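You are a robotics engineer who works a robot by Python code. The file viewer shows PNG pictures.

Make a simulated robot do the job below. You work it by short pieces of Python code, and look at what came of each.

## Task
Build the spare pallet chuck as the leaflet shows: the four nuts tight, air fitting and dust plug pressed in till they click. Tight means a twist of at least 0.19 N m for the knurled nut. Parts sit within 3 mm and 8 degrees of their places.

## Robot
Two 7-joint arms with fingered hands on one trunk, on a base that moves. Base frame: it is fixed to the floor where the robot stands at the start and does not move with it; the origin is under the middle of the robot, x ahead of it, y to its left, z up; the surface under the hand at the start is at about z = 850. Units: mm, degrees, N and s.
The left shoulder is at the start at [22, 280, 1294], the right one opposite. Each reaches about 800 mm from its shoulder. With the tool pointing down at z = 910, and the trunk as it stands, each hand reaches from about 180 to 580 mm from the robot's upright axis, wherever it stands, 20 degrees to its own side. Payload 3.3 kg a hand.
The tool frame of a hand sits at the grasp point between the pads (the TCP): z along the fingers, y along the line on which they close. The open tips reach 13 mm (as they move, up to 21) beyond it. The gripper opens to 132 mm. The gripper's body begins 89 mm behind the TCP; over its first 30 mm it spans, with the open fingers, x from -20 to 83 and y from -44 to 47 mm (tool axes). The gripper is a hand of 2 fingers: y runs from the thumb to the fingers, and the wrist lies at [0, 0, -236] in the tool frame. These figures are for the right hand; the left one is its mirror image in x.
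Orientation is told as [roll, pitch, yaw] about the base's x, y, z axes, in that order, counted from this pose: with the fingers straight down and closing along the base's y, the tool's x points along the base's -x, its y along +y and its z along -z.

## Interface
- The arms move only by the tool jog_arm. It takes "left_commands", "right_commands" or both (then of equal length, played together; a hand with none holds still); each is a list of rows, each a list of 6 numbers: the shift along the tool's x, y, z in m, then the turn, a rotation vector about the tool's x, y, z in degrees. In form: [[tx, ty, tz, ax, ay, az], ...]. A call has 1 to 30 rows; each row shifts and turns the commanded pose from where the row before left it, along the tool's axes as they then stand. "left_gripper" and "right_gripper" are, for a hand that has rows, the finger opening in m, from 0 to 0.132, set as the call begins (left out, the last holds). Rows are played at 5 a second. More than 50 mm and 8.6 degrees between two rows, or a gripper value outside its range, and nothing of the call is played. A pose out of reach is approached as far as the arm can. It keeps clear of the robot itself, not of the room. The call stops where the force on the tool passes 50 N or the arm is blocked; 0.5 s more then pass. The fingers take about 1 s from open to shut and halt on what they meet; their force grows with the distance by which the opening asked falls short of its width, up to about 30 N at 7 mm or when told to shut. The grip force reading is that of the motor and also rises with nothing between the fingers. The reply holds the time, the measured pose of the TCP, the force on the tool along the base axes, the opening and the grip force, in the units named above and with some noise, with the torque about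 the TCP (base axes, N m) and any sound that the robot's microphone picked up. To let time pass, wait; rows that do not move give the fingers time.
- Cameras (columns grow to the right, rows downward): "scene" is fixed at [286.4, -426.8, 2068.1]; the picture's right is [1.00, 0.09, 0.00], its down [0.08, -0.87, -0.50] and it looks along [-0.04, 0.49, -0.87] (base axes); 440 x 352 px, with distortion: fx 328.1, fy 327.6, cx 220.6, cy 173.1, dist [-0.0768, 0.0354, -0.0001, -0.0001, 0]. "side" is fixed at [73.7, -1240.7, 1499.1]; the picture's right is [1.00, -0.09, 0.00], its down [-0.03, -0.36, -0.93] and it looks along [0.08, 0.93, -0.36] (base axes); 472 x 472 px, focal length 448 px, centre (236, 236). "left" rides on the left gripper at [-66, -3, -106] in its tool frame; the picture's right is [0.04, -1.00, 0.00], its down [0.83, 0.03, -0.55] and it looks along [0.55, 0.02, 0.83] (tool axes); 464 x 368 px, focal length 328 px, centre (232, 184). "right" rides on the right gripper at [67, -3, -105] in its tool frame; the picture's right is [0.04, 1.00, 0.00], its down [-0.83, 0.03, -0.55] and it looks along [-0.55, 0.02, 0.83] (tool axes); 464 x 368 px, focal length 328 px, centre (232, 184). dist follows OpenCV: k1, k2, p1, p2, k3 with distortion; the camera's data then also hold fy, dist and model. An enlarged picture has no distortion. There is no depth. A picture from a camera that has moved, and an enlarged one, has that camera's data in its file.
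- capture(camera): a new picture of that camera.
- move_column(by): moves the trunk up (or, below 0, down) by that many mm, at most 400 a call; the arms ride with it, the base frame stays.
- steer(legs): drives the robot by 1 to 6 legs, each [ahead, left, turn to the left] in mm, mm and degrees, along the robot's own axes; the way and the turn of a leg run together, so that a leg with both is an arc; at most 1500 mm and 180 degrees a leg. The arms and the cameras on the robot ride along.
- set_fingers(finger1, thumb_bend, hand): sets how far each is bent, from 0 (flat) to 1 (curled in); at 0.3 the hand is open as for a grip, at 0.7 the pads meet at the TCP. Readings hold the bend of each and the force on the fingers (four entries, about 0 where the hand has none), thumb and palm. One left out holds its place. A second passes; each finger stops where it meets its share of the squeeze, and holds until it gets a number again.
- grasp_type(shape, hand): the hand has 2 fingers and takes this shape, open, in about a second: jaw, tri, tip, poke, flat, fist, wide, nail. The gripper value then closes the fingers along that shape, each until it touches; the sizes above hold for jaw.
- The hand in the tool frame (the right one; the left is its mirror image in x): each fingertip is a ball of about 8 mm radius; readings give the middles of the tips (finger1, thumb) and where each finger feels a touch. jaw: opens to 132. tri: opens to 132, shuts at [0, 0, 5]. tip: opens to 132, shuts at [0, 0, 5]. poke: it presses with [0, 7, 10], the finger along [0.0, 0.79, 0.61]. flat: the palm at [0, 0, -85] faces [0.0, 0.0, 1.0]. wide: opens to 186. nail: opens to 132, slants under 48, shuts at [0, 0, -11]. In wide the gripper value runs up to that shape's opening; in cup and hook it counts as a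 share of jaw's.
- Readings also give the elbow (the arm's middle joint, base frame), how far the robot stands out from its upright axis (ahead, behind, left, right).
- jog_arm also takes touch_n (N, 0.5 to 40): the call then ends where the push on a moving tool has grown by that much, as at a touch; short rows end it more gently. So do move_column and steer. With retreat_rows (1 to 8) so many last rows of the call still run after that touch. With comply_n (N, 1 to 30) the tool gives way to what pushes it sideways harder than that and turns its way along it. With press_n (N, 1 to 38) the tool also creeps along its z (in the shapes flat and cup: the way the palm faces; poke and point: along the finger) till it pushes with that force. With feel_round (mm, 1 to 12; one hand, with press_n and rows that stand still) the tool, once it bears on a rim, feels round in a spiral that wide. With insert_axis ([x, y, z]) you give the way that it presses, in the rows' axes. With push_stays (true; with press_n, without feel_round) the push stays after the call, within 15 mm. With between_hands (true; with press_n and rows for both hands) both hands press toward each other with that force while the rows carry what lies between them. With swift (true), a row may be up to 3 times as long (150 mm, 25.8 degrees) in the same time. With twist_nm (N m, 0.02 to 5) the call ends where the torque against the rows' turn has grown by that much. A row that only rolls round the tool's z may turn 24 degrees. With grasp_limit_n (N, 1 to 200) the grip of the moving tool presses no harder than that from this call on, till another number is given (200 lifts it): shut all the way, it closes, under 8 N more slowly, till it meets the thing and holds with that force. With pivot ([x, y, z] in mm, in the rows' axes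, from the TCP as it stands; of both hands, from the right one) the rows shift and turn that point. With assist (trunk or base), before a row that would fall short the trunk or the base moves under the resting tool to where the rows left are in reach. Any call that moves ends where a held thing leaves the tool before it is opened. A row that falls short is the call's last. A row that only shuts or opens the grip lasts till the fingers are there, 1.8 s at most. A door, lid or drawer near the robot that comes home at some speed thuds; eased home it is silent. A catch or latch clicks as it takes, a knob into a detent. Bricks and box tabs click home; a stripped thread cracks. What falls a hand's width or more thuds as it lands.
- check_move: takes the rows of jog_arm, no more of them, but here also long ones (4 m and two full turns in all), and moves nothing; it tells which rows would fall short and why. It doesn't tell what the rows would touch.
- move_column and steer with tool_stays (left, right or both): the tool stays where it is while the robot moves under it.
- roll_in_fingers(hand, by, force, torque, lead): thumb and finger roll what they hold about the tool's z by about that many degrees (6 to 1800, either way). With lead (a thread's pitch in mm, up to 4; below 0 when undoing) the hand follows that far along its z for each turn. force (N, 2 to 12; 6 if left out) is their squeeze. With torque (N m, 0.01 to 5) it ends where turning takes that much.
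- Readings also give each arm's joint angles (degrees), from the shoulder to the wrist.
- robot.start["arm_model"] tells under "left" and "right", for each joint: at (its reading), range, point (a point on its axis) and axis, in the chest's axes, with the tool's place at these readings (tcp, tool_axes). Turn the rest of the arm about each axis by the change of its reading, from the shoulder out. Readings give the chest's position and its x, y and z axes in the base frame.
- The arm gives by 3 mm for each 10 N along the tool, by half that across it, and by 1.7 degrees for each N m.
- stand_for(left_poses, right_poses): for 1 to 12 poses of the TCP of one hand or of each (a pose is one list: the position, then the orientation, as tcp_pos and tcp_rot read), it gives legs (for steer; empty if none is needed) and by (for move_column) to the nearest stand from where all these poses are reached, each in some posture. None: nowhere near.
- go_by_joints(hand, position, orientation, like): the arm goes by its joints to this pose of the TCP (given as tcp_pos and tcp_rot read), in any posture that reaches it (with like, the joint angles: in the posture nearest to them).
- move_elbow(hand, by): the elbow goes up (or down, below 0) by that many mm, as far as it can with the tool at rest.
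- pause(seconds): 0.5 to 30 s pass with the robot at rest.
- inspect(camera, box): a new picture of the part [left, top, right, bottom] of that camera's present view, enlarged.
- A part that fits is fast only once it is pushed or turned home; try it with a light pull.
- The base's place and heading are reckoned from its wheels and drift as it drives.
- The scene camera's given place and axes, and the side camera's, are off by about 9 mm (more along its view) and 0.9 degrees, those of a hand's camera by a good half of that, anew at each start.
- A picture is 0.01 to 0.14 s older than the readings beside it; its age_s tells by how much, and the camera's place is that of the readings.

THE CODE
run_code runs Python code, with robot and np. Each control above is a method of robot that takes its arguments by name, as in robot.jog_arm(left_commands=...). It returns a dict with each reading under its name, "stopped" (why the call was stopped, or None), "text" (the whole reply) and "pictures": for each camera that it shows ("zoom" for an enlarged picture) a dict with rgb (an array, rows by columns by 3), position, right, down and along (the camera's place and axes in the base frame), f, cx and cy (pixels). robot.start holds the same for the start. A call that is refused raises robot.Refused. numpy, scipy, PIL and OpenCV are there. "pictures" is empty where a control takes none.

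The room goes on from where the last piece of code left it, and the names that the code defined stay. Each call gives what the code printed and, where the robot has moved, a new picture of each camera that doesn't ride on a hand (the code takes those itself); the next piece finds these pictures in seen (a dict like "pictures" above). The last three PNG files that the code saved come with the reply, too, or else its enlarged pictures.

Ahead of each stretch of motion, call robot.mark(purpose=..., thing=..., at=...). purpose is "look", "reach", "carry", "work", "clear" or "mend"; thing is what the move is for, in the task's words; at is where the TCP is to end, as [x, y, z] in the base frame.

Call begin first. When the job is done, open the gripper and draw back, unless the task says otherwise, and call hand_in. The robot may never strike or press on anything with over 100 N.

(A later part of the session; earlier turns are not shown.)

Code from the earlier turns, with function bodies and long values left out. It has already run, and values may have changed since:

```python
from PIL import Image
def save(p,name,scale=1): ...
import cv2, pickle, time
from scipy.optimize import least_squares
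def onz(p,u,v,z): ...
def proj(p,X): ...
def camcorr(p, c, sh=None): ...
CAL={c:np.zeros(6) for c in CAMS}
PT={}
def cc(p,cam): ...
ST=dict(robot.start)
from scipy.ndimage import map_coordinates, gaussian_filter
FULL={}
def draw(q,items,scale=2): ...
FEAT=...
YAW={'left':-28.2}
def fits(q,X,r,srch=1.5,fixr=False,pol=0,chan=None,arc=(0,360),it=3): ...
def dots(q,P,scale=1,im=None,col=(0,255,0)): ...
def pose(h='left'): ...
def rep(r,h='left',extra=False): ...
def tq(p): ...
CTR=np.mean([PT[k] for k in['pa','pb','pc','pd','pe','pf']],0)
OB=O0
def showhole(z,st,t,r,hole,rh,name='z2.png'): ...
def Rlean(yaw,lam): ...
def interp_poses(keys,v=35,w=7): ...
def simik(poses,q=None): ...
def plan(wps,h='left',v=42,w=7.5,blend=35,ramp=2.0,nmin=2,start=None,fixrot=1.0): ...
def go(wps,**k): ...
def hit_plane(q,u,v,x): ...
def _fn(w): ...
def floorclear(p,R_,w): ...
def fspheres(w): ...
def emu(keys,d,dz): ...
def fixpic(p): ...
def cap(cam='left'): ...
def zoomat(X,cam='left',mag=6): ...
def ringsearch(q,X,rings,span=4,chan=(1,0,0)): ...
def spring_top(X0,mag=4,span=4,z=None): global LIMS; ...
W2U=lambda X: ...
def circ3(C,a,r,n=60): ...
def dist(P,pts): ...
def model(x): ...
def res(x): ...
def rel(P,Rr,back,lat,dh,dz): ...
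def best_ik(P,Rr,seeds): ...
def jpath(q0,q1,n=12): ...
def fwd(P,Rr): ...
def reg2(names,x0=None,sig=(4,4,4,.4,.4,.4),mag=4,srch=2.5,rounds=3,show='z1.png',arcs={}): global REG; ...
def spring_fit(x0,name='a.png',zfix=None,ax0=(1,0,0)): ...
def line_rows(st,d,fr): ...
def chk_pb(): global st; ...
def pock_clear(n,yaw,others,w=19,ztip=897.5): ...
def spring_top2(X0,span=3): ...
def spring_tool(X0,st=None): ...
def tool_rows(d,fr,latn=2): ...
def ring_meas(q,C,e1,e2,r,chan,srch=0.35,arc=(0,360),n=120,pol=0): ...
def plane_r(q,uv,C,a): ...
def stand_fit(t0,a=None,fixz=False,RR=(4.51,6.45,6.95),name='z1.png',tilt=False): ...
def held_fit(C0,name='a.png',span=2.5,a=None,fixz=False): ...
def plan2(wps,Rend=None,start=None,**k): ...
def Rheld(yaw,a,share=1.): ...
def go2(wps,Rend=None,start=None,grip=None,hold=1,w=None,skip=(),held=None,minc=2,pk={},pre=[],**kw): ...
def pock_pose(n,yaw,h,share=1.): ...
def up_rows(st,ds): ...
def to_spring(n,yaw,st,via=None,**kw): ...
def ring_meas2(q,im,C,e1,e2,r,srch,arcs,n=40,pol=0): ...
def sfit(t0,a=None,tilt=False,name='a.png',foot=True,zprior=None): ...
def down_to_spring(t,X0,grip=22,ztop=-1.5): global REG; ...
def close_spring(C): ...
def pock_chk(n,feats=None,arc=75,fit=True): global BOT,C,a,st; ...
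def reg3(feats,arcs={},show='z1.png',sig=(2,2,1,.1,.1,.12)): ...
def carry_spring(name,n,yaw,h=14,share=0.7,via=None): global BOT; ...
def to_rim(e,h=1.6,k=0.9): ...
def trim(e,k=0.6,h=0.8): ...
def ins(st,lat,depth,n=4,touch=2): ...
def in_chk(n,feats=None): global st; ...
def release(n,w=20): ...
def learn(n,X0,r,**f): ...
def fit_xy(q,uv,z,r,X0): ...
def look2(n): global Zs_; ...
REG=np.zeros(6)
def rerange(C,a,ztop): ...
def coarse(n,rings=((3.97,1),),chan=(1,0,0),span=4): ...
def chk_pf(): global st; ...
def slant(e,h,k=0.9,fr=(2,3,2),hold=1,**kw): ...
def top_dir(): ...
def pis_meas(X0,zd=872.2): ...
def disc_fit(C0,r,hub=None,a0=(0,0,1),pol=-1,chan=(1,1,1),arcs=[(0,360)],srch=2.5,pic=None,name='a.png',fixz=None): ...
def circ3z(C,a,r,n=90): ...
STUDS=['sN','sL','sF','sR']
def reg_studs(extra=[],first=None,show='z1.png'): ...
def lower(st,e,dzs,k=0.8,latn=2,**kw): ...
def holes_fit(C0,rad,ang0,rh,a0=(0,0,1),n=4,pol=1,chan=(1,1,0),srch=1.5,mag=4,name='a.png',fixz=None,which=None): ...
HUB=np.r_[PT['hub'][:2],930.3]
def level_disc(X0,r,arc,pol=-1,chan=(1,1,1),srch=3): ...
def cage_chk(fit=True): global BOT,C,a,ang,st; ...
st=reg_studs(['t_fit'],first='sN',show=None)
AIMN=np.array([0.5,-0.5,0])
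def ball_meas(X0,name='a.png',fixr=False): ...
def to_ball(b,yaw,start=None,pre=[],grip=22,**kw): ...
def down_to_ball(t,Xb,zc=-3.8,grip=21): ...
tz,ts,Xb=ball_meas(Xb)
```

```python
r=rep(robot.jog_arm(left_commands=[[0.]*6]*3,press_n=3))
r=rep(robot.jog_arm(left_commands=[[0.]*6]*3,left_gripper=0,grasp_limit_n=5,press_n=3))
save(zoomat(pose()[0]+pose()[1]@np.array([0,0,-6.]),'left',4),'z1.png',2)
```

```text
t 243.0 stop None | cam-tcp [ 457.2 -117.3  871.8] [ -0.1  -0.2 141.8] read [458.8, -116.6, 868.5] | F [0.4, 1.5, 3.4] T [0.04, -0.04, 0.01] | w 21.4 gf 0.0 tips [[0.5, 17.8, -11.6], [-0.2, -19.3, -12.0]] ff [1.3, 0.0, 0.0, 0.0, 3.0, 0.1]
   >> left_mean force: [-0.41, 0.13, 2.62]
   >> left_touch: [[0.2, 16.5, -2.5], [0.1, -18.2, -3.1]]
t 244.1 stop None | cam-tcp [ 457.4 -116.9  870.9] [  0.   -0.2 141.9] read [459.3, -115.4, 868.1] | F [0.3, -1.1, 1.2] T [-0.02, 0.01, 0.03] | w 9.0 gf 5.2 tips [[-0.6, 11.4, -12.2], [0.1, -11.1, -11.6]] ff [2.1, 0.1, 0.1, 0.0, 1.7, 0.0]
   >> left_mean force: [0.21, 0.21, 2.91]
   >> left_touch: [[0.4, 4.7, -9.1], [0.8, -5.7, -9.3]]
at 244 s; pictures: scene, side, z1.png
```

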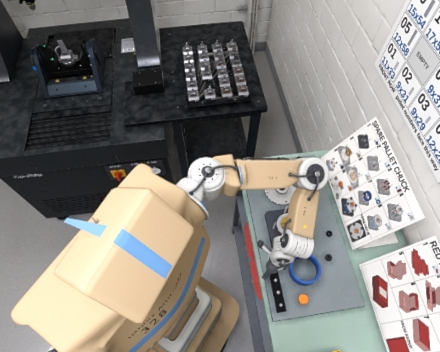

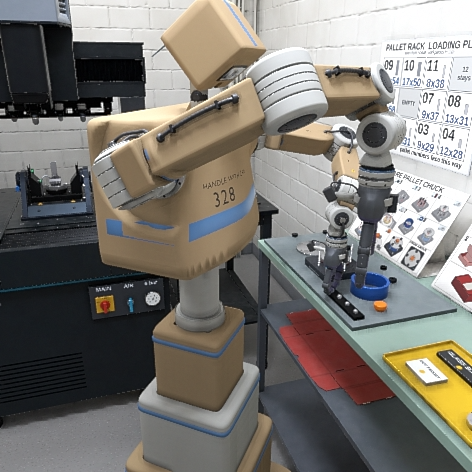

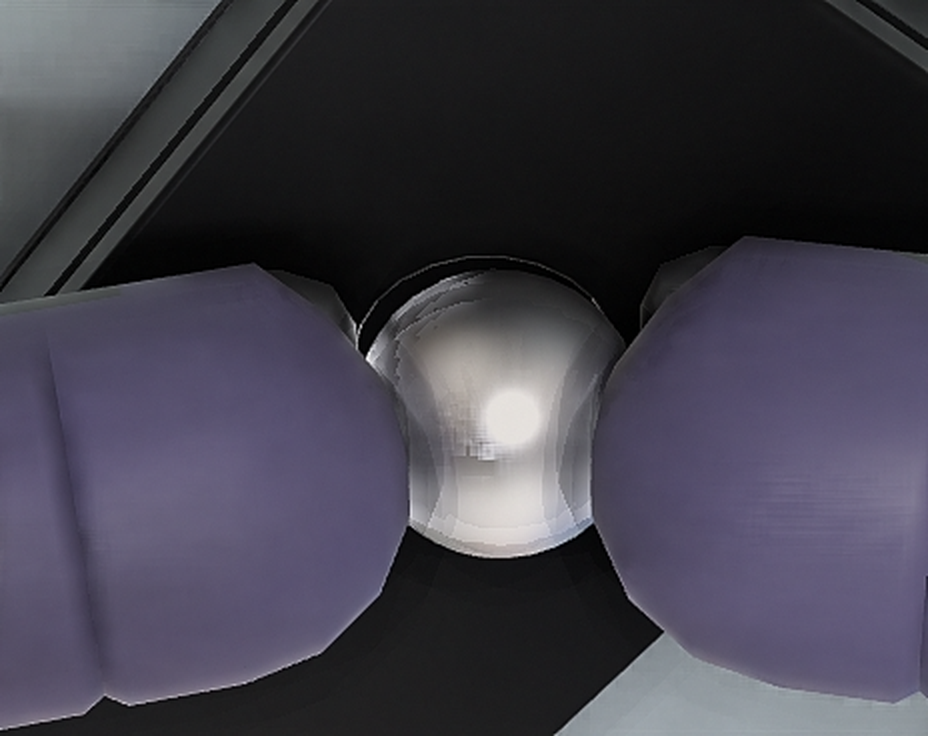

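```python
robot.mark(purpose='carry',thing='ball',at=[float(PT['kR'][0]),float(PT['kR'][1]),914.])
r=rep(robot.jog_arm(left_commands=[[0,0,-d/1000,0,0,0] for d in (1,2,2.5,3)]))
def held_ball(t0=(0.5,-0.7,-6.5),name='a.png'):
    p,R_=pose();z=zoomat(p+R_@np.array(t0),'left',6);q=tq(z);im=gaussian_filter(np.asarray(z['rgb']).astype(float),(0.8,0.8,0));X=np.array(t0,float)
    o=q['position']
    for it,sr in enumerate((2.0,1.2,0.6,0.4)):
        d=(X-o)/np.linalg.norm(X-o);e1=np.cross(q['down'],d);e1/=np.linalg.norm(e1);e2=np.cross(d,e1)
        an=np.radians(np.r_[np.linspace(62,118,30),np.linspace(225,315,45)]);N=np.cos(an)[:,None]*e1+np.sin(an)[:,None]*e2;s=np.linspace(-sr,sr,41)
        uv=proj(q,(X+N[:,None]*(5.97+s)[None,:,None]).reshape(-1,3))-0.5
        V=np.stack([map_coordinates(im[...,c_],[uv[:,1],uv[:,0]],order=1,mode='nearest').reshape(len(an),-1) for c_ in range(3)],-1);g=np.linalg.norm(np.gradient(V,axis=1),axis=-1);off=s[g.argmax(1)]
        so=least_squares(lambda x:np.r_[off-(np.cos(an)*x[0]+np.sin(an)*x[1]+x[2]),x[2]*3],np.zeros(3),loss='cauchy',f_scale=0.1);X=X+e1*so.x[0]+e2*so.x[1];r_=5.97+so.x[2]
    Xx=o+(X-o)*(0.5-o[0])/(X[0]-o[0]);Xs=o+(X-o)*5.97/r_
    Image.fromarray(cv2.resize(dots(q,X+N*r_),None,fx=2,fy=2)).save(name);print('  held ball: on pinch plane',Xx.round(2),'by size',Xs.round(2));return Xx,Xs
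held_ball();save(zoomat(pose()[0]+pose()[1]@np.array([0,0,-6.]),'left',4),'z1.png',2)
```

```text
t 245.3 stop None | cam-tcp [ 458.3 -117.7  877.5] [  0.   -0.1 141.9] read [458.0, -115.5, 877.4] | F [-0.4, 0.0, -0.2] T [0.01, 0.01, 0.0] | w 8.0 gf 5.0 tips [[-0.4, 9.1, -11.9], [0.1, -11.1, -11.6]] ff [2.3, 0.0, 0.1, 0.0, 2.3, 0.0]
   >> left_touch: [[1.1, 3.9, -9.0], [1.9, -6.9, -5.4]]
  held ball: on pinch plane [ 0.5  -1.66 -7.86] by size [ 0.89 -1.67 -7.36]
at 245 s; pictures: scene, side, a.png, z1.png
```

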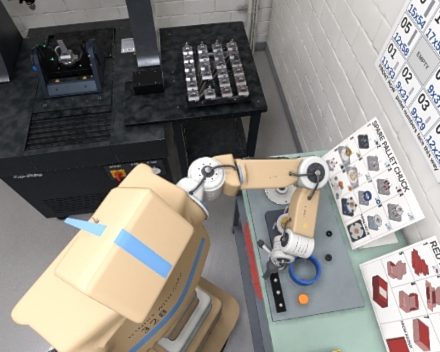

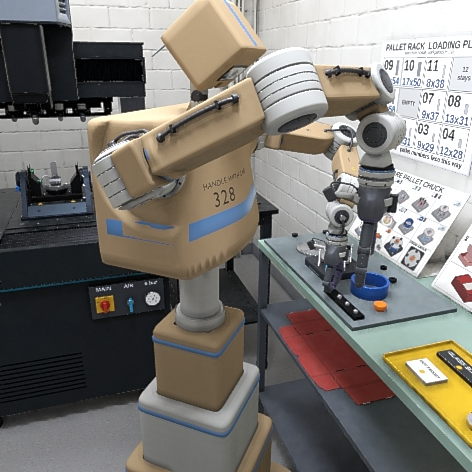

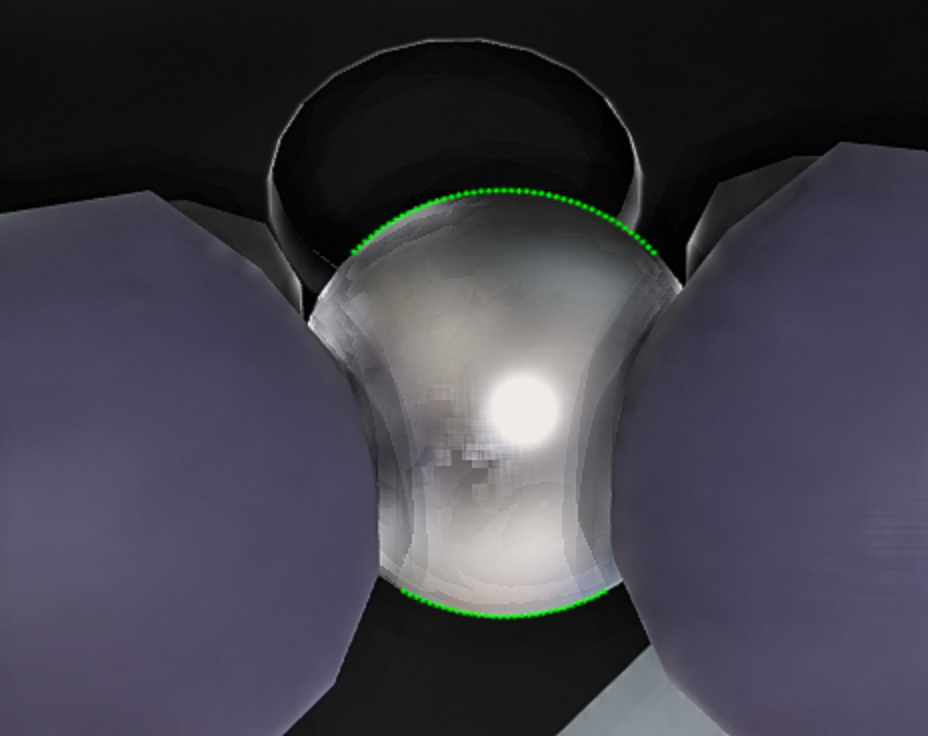

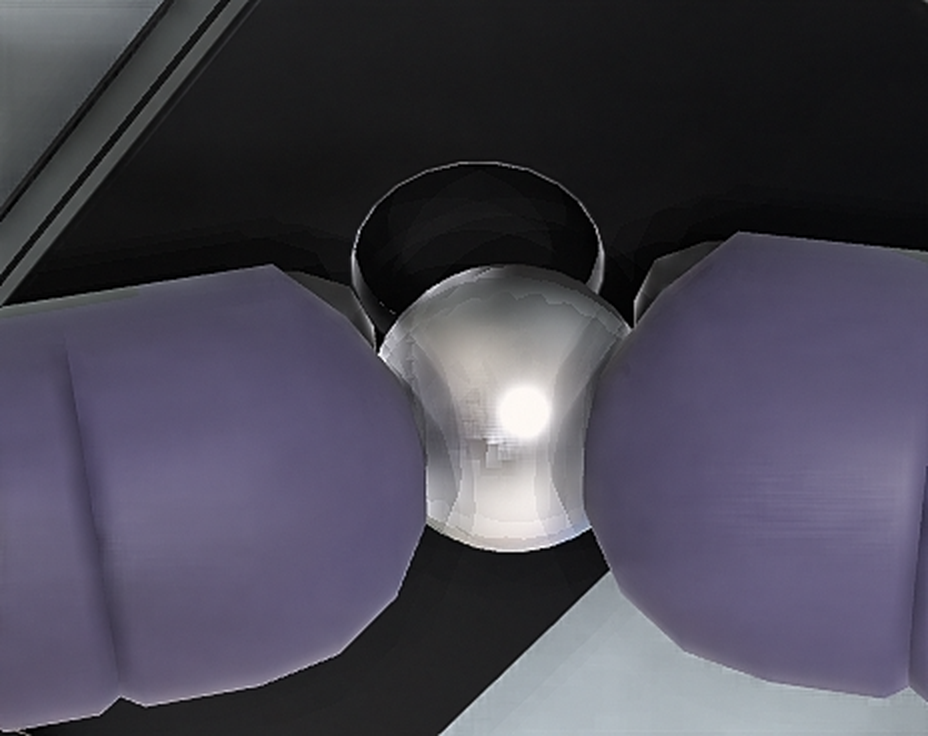

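```python
r=rep(robot.pause(seconds=1.5));held_ball((0.9,-1.6,-7.3))
```

```text
t 246.8 stop None | cam-tcp [ 457.  -116.1  877.7] [  0.   -0.2 141.8] read [457.2, -115.5, 876.1] | F [0.0, 0.2, 0.5] T [-0.02, 0.01, 0.01] | w 5.0 gf 5.0 tips [[-0.6, 9.7, -10.5], [-0.1, -12.4, -11.1]] ff [3.9, 0.1, 0.0, 0.0, 4.1, 0.0]
   >> left_mean force: [0.15, -0.02, 0.04]
   >> left_touch: [[1.4, 3.7, -7.1], [0.9, -7.7, -4.1]]
  held ball: on pinch plane [ 0.5  -1.63 -6.92] by size [ 0.8  -1.63 -6.54]
at 247 s; pictures: scene, side, a.png
```

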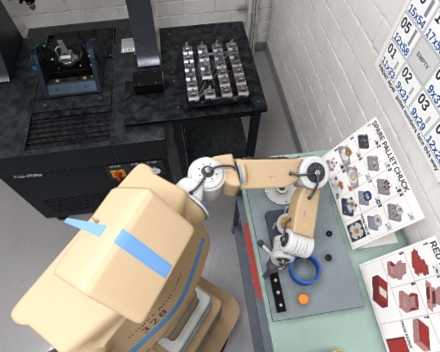

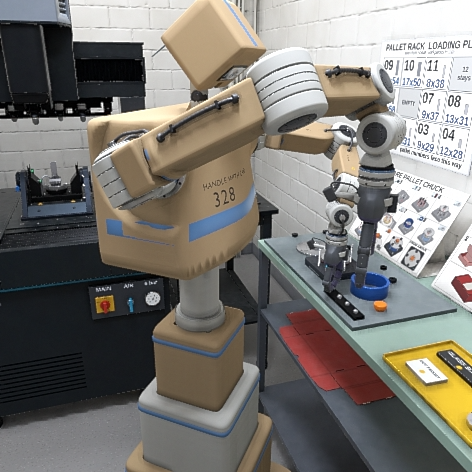

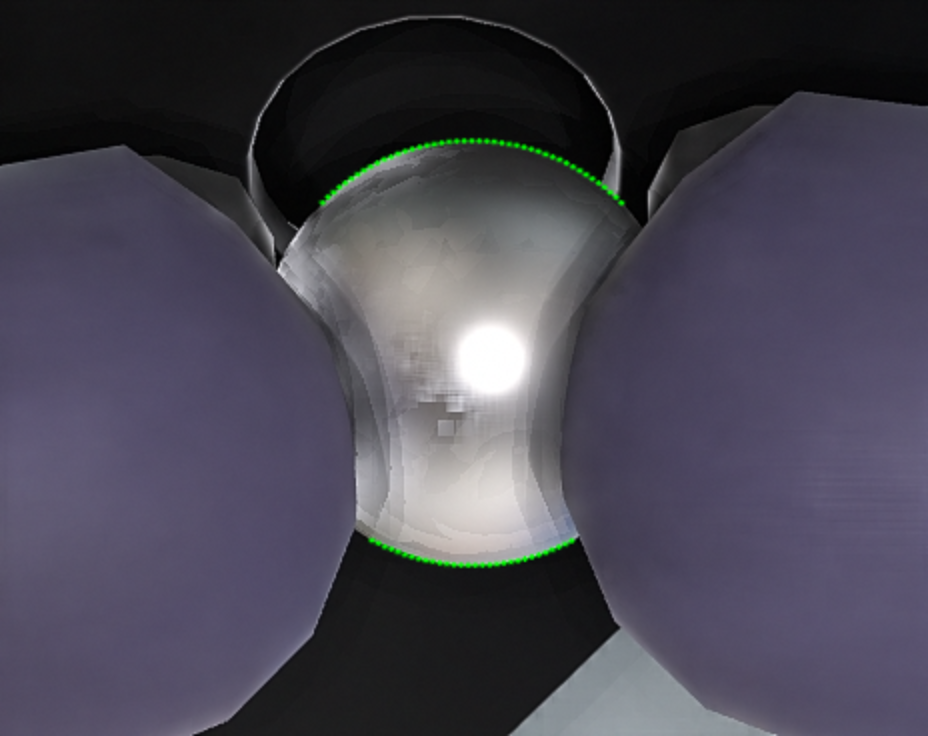

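```python
r=rep(robot.pause(seconds=1.0));held_ball((0.8,-1.6,-6.5))
```

```text
t 247.8 stop None | cam-tcp [ 457.  -116.   877.7] [  0.   -0.2 141.8] read [457.2, -115.5, 876.1] | F [0.1, -0.4, 0.4] T [0.03, 0.03, 0.02] | w 5.0 gf 5.2 tips [[-0.6, 9.7, -10.5], [-0.1, -12.4, -11.1]] ff [4.0, 0.0, 0.0, 0.0, 4.1, 0.0]
   >> left_mean force: [0.19, 0.14, -0.2]
   >> left_touch: [[1.2, 3.9, -7.3], [1.5, -7.1, -4.1]]
  held ball: on pinch plane [ 0.5  -1.64 -6.92] by size [ 0.83 -1.64 -6.49]
at 248 s; pictures: scene, side, a.png
```

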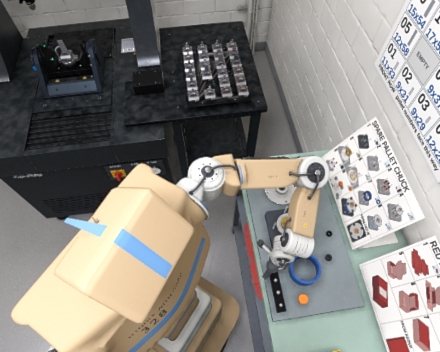

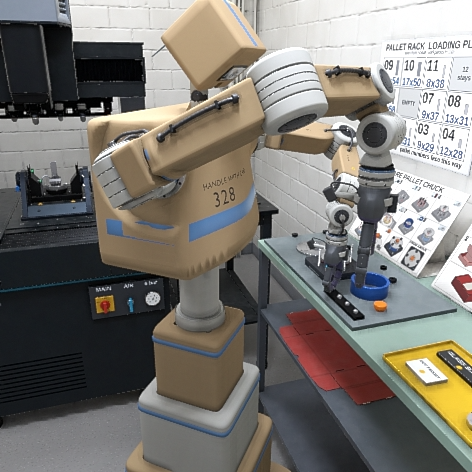

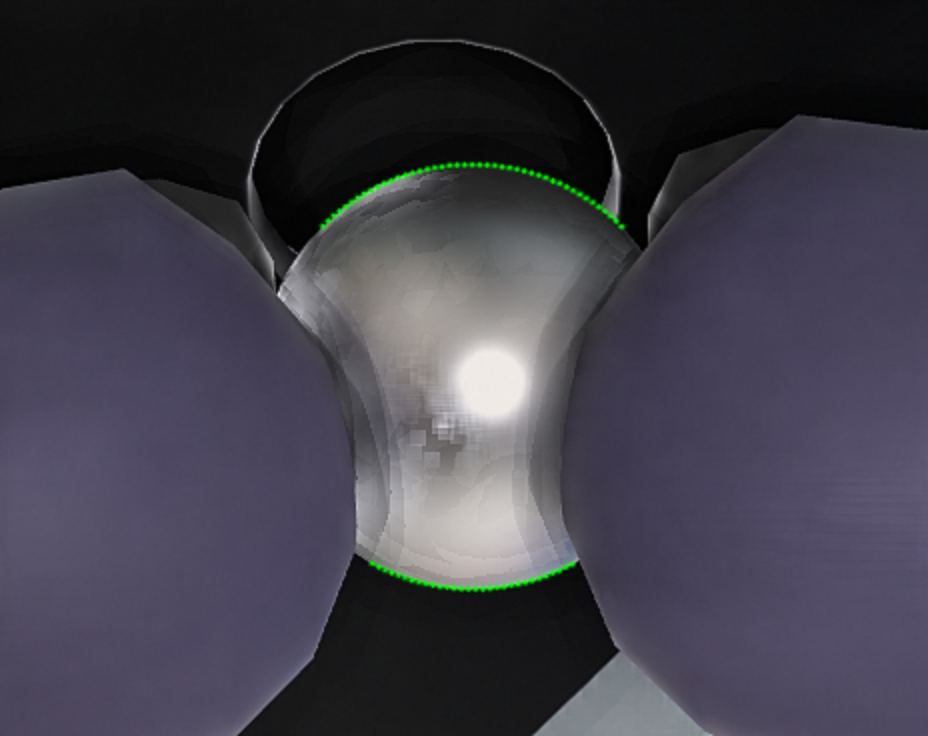

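```python
ZC=916.5
for n in ('kF','kL','kN','kR'): FEAT[n]=dict(r=6.4,srch=1.5,pol=1,chan=(1,1,0))
OB['cage']=(CTR[:2].copy(),30,ZC);OB['pis']=(HUB[:2].copy(),13,930.4)
BALL=np.array([1.05,-1.65,-6.3])
def carry_ball(b,n,yaw,h=24):
    OB.pop(b,None);Rr=Rlean(yaw,0);E=np.r_[PT[n][:2],ZC+h]-Rr@BALL;p,R_=pose();y0=YAW['left']
    robot.mark(purpose='carry',thing='ball',at=[float(E[0]),float(E[1]),ZC-3])
    return go2([(np.r_[p[:2]+(E[:2]-p[:2])*0.15,955],y0+(yaw-y0)*0.15),(np.r_[E[:2],968],yaw),(E,yaw)],Rr,held=(6,0),w=6,pk=dict(blend=26,v=26,w=6.5,ramp=2.2),minc=3)
def ball_chk(n,meas=True):
    global st,BALL
    if meas:
        Xx,Xs=held_ball(BALL,'z2.png')
    vis=[k for k in ('kF','kL','kN','kR') if 'in_'+k not in OB and k!=n]
    st=reg_studs(vis+['t_fit'],show=None)
    e=st[0]+st[1]@BALL-np.r_[PT[n][:2],ZC];print('  ball-pocket',e.round(2),'tool',(st[1].T@e).round(2))
    z=zoomat(PT[n]+[0,0,5],'left',3);showhole(z,st,BALL,6,np.r_[PT[n][:2],ZC],6.4,'a.png');return e
r=carry_ball('b1','kR',102.45);e=ball_chk('kR')
```

```text
t 250.7 stop None | cam-tcp [519.4  24.7 937.5] [  0.2  -0.1 102.6] read [519.9, 25.8, 934.2] | F [0.2, 0.5, -1.0] T [-0.04, 0.01, 0.01] | w 5.1 gf 5.4 tips [[-0.6, 9.7, -10.5], [-0.1, -12.4, -11.1]] ff [3.8, 0.0, 0.0, 0.1, 3.8, 0.1]
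   >> left_touch: [[1.0, 3.3, -8.4], [1.0, -7.5, -4.5]]
   rows 13 clear (4.1, 'pis', 11) err [ 1.9 -0.4  3.3] q [94.5, 76.1, -116.2, 115.2, -69.4, -8.6, -12.9]
  held ball: on pinch plane [ 0.5  -1.51 -7.1 ] by size [ 1.   -1.51 -6.46]
Traceback (most recent call last):
  File "code189", line 14, in ball_chk
    st=reg_studs(vis+['t_fit'],show=None)
  File "code165", line 8, in reg_studs
    z=zoomat(PT[first],'left',3);X,s=ringsearch(cc(z,'left'),PT[first],((1.8,0),),3.5,(1/3,1/3,1/3));x0=np.r_[(PT[first]-X)[:2],0,0,0,0];print('  coarse',first,x0[:2].round(1),round(s,2))
                                                ~~^^^^^^^^^^
  File "code10", line 2, in cc
    def cc(p,cam): return camcorr(p,CAL[cam])
                          ~~~~~~~^^^^^^^^^^^^
  File "code8", line 16, in camcorr
    Rm=np.array([p['right'],p['down'],p['along']],float).T
                 ~^^^^^^^^^
TypeError: 'NoneType' object is not subscriptable
at 251 s; pictures: scene, side, z2.png
```

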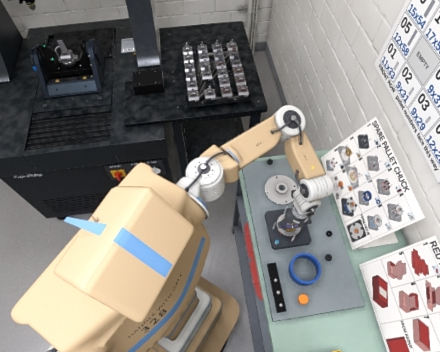

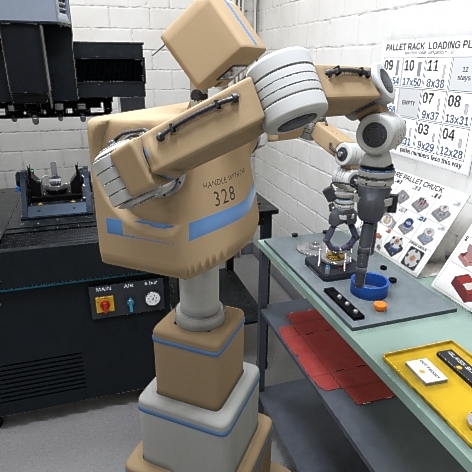

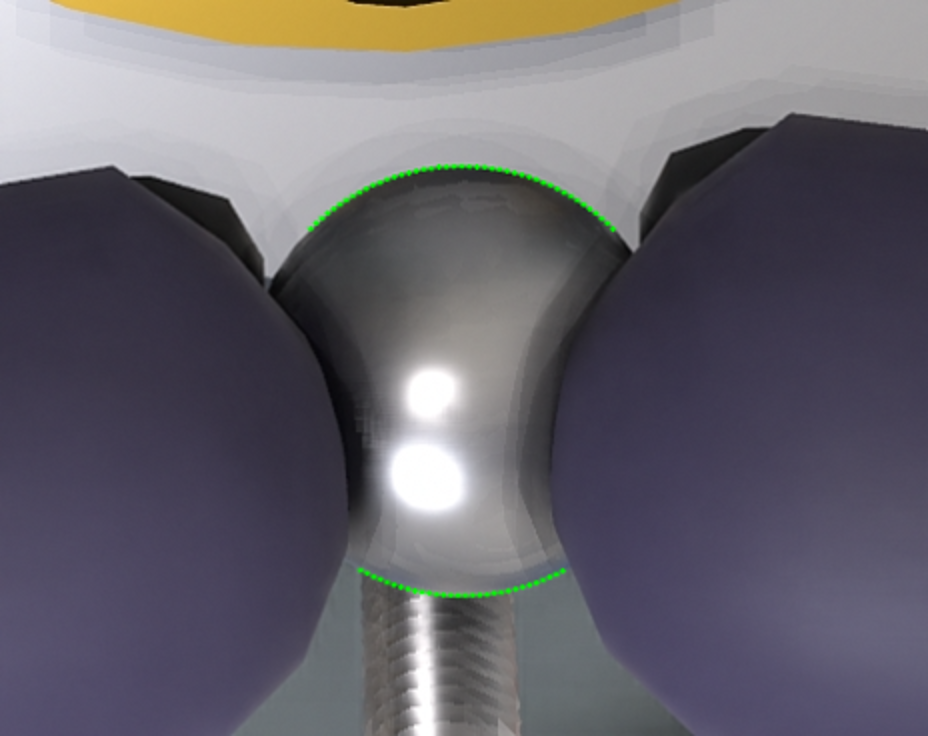

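```python
def reg_top(feats,show=None):
    best=None
    for n in feats:
        z=zoomat(PT[n],'left',3)
        if z is None: continue
        f=FEAT[n];X,s=ringsearch(cc(z,'left'),PT[n],((f['r'],f.get('pol',0)),),3.5,np.array(f.get('chan',(1,1,1)),float)/max(1,np.sum(f.get('chan',(1,1,1)))))
        if best is None or s>best[0]: best=(s,n,np.r_[(PT[n]-X)[:2],0,0,0,0])
    print('  coarse',best[1],best[2][:2].round(1),round(best[0],2))
    return reg2(feats,x0=best[2],sig=(2,2,1.2,.1,.1,.12),srch=1.2,show=show)
def ball_chk(n,meas=True):
    global st,BALL
    if meas: Xx,Xs=held_ball(BALL,'z2.png')
    vis=[k for k in ('kF','kL','kN','kR') if 'in_'+k not in OB]
    st=reg_top(vis+STUDS+['t_fit'])
    e=st[0]+st[1]@BALL-np.r_[PT[n][:2],ZC];print('  ball-pocket',e.round(2),'tool',(st[1].T@e).round(2))
    q=camcorr(FULL['left'],CAL['left'],REG);Image.fromarray(draw(q,[(st[0]+st[1]@BALL,6),(PT[n],6.4,(0,200,255))],2)).save('a.png');return e
e=ball_chk('kR',False)
```

```text
coarse sN [ 1.1 -0.5] 1.0
  reg ['kF', 'kL', 'kN', 'kR', 'sN', 'sF', 'sR'] [ 0.03 -1.98 -1.62  0.02 -0.11 -0.12] rms 0.79
  ball-pocket [ 2.04 -2.4  25.69] tool [  2.75  -1.44 -25.7 ]
at 251 s; pictures: a.png
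```

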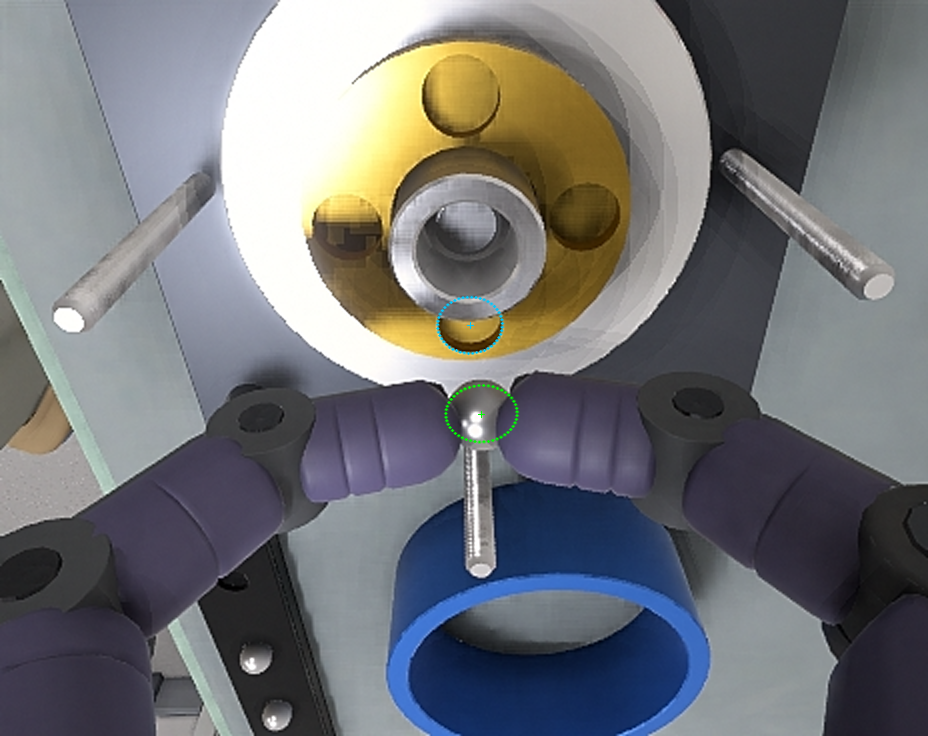

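```python
import inspect as _i
e=ball_chk('kR')
print(ST['left_gripper_width'], ST.get('left_finger forces'))
```

```text
  held ball: on pinch plane [ 0.5  -1.51 -7.1 ] by size [ 1.   -1.51 -6.46]
  coarse sN [ 1.1 -0.5] 1.0
  reg ['kF', 'kL', 'kN', 'kR', 'sN', 'sF', 'sR'] [ 0.03 -1.98 -1.62  0.02 -0.11 -0.13] rms 0.79
  ball-pocket [ 2.04 -2.4  25.69] tool [  2.75  -1.44 -25.7 ]
5.1 [3.8, 0.0, 0.0, 0.1, 3.8, 0.1]
at 251 s; pictures: z2.png, a.png
```

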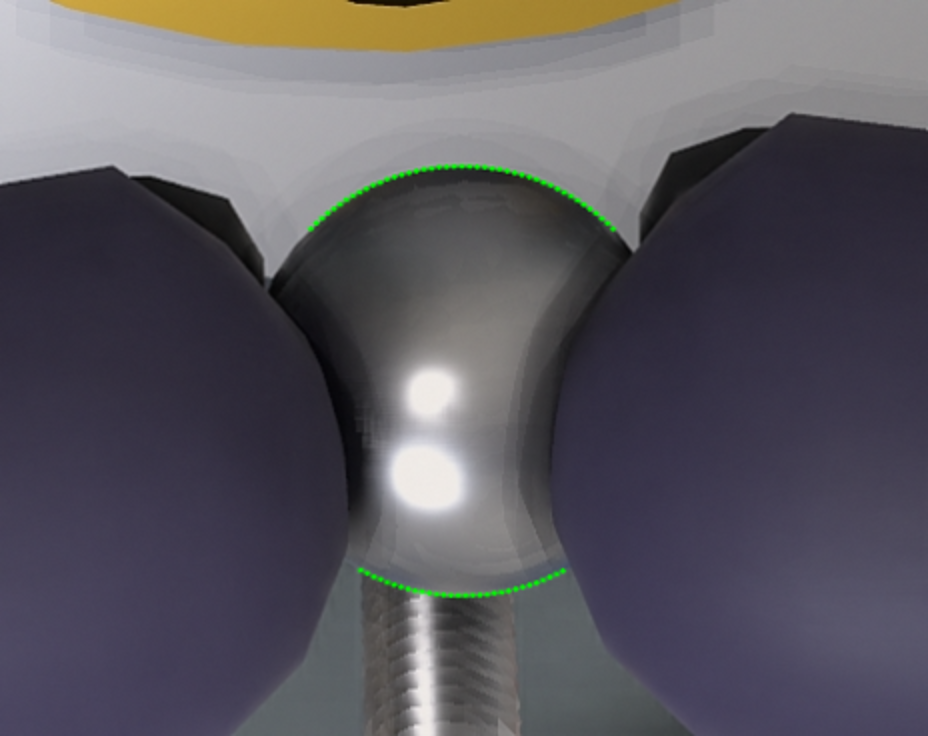

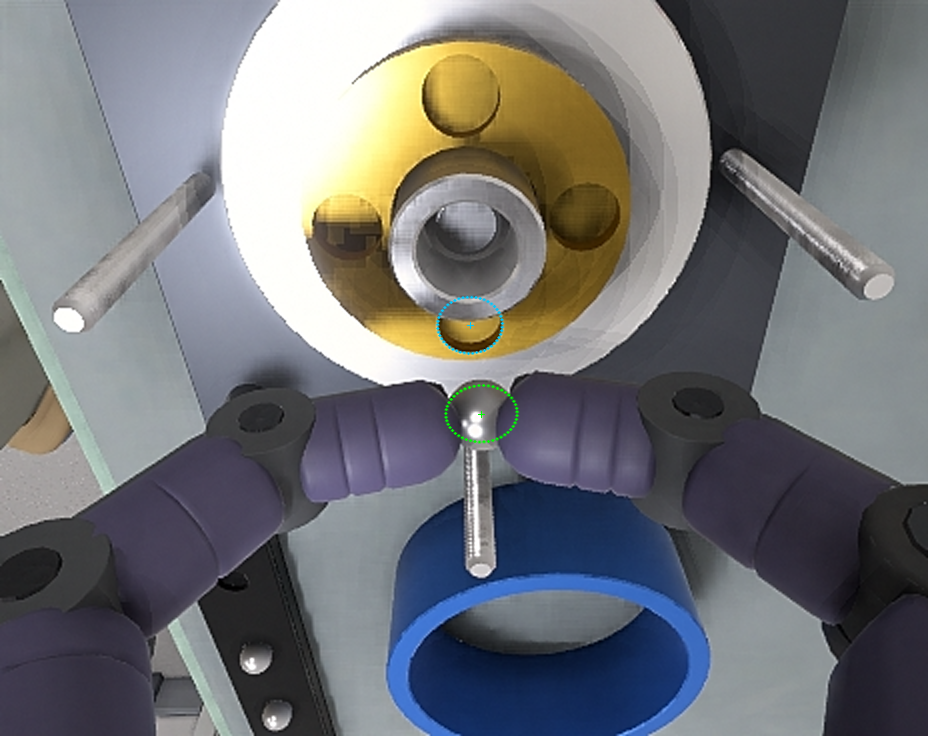

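```python
r=slant(e,8.5,0.8,fr=(2,3,2,1))
e=ball_chk('kR')
```

```text
t 252.0 stop None | cam-tcp [517.3  27.4 919.3] [  0.   -0.  102.7] read [518.4, 29.3, 917.3] | F [1.1, -0.7, 0.3] T [0.0, -0.01, 0.0] | w 4.5 gf 5.2 tips [[0.2, 11.7, -9.3], [0.2, -9.9, -11.0]] ff [4.1, 0.0, 0.0, 0.0, 4.2, 0.1]
   >> left_touch: [[0.9, 5.5, -6.9], [1.0, -5.6, -4.0]]
  held ball: on pinch plane [ 0.5  -0.96 -6.34] by size [-1.63 -0.96 -9.1 ]
  coarse sN [ 0.9 -0.1] 1.0
  reg ['kL', 'kN', 'sN', 'sR'] [ 0.24 -1.04 -0.89 -0.05 -0.1  -0.14] rms 0.59
  ball-pocket [0.06 1.11 8.27] tool [-1.06 -0.31 -8.27]
at 252 s; pictures: scene, side, z2.png, a.png
```

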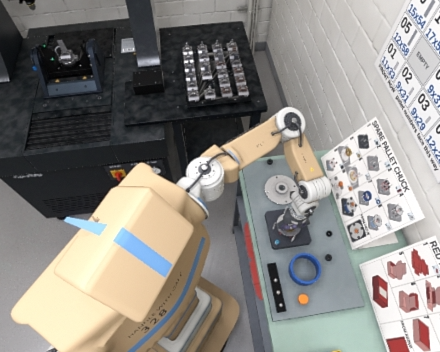

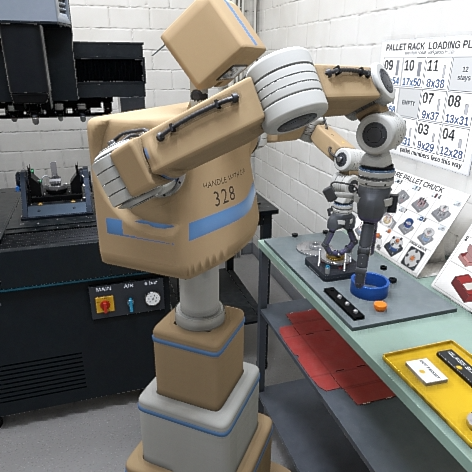

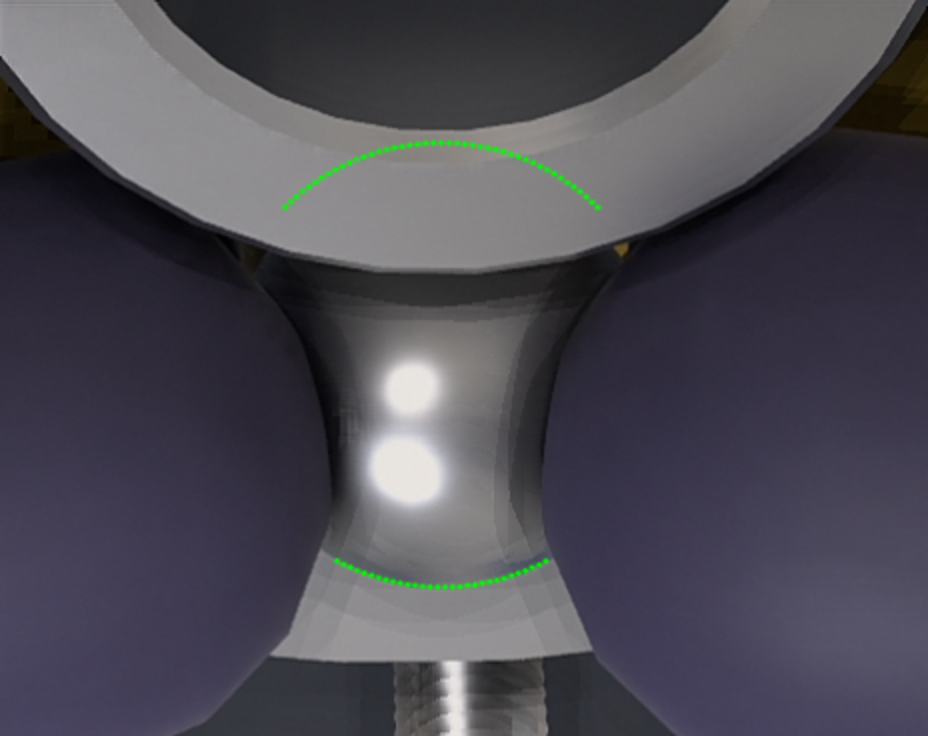

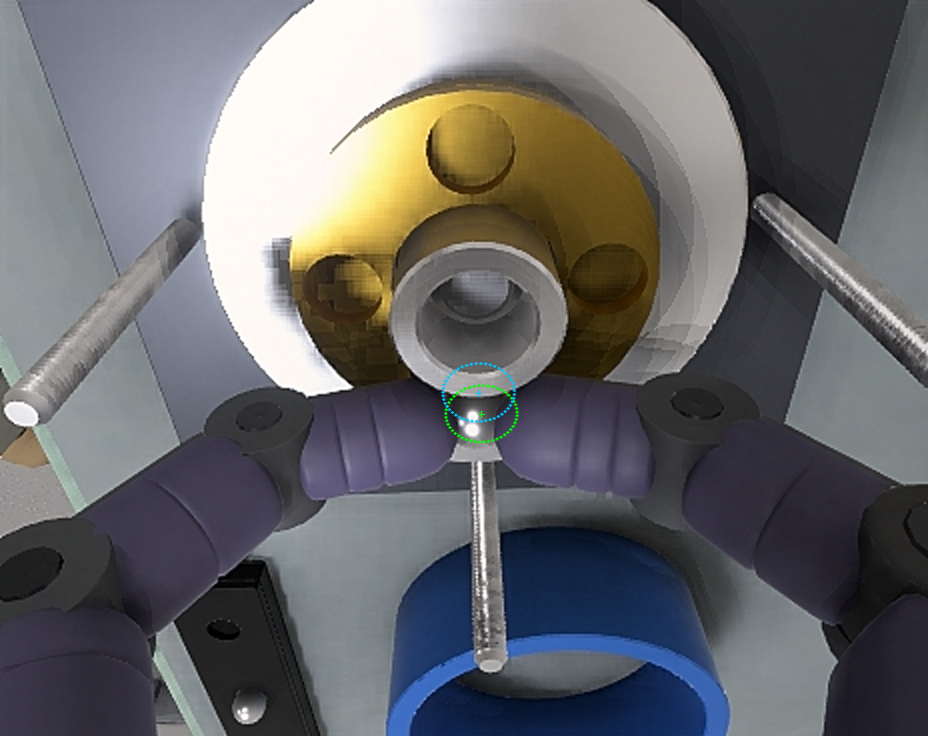

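```python
BALL=np.array([1.0,-1.0,-6.4]);e=st[0]+st[1]@BALL-np.r_[PT['kR'][:2],ZC];print(e)
r=lower(st,e,[1.8,1.4,1.0,0],k=0.45,latn=3,touch_n=2)
st=reg_top(['kF','kL','kN']+STUDS+['t_fit']);e=st[0]+st[1]@BALL-np.r_[PT['kR'][:2],ZC];print(e,st[1].T@e)
save(zoomat(st[0]+st[1]@BALL,'left',4),'a.png',2)
cap('side');save(zoomat(st[0]+st[1]@BALL,'side',6),'z2.png',2)
```

```text
[-0.58597286  1.01337356  8.36512089]
t 253.0 stop None | cam-tcp [517.6  26.5 914.7] [ -0.   -0.1 102.6] read [518.2, 27.7, 913.2] | F [-0.1, 1.2, -0.7] T [0.01, -0.02, -0.02] | w 4.5 gf 4.9 tips [[0.2, 11.7, -9.3], [0.2, -9.9, -11.0]] ff [4.2, 0.0, 0.0, 0.0, 4.2, 0.0]
   >> left_touch: [[1.8, 4.9, -7.1], [1.3, -6.1, -3.5]]
  coarse kL [-0.1 -0.9] 0.85
  reg ['kF', 'kL', 'kN', 'sN', 'sR'] [-0.16 -1.02 -0.58 -0.03 -0.09 -0.04] rms 0.79
[-0.56600772  0.16239921  4.09491319] [-0.28284624  0.50901922 -4.09584542]
at 253 s; pictures: scene, side, a.png, z2.png
```

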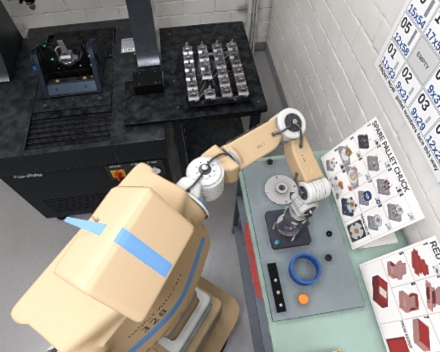

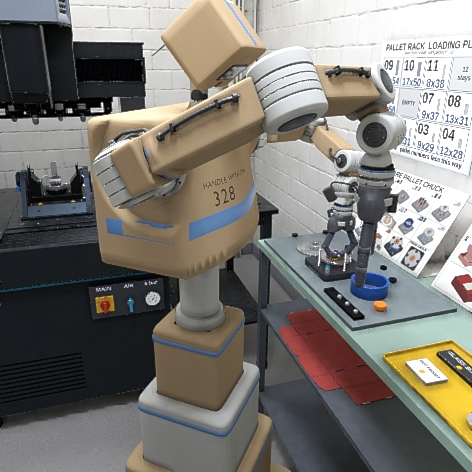

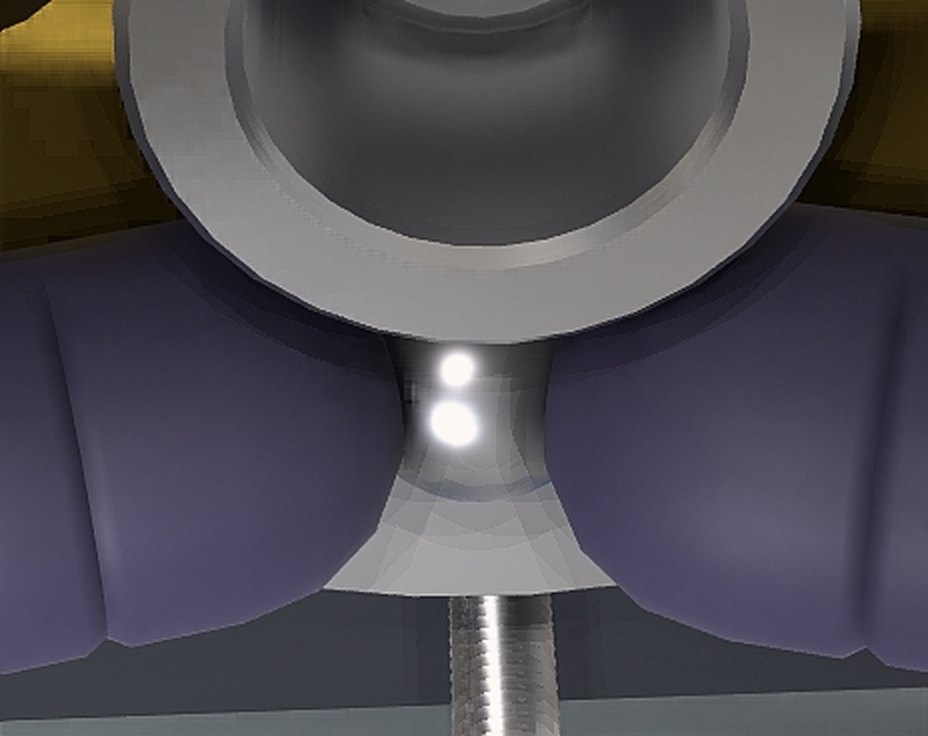

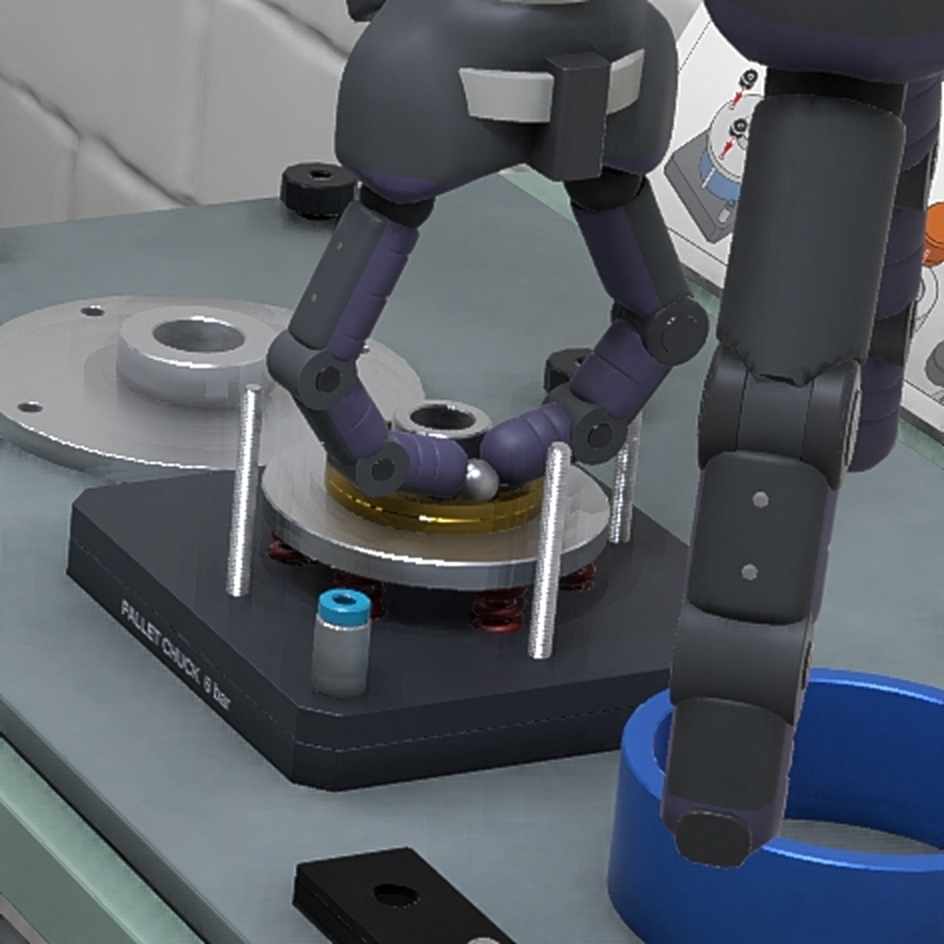

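```python
robot.mark(purpose='clear',thing='ball',at=[float(st[0][0]),float(st[0][1]),935.])
r=rep(robot.jog_arm(left_commands=[[0.]*6]*3+up_rows(st,[3,7,10]),left_gripper=0.020))
st=reg_top(['kF','kL','kN']+STUDS+['t_fit'])
q=camcorr(FULL['left'],CAL['left'],REG);Image.fromarray(draw(q,[(np.r_[PT['kR'][:2],ZC+2],6)],2)).save('a.png')
cap('side');save(zoomat(PT['kR'],'side',6),'z2.png',2)
```

```text
t 255.4 stop None | cam-tcp [517.8  25.5 934.6] [ -0.1   0.  102.6] read [518.1, 27.2, 931.8] | F [-0.1, 0.3, 0.2] T [0.0, 0.0, -0.01] | w 20.1 gf 0.0 tips [[-0.2, 18.2, -11.5], [0.0, -19.0, -10.2]] ff [0.0, 0.0, 0.0, 0.0, 0.0, 0.1]
  coarse sN [ 0.4 -0.1] 1.0
  reg ['kF', 'kL', 'kN', 'sN', 'sF', 'sR'] [-0.54 -1.26 -1.33  0.01 -0.08 -0.07] rms 0.71
at 255 s; pictures: scene, side, a.png, z2.png
```

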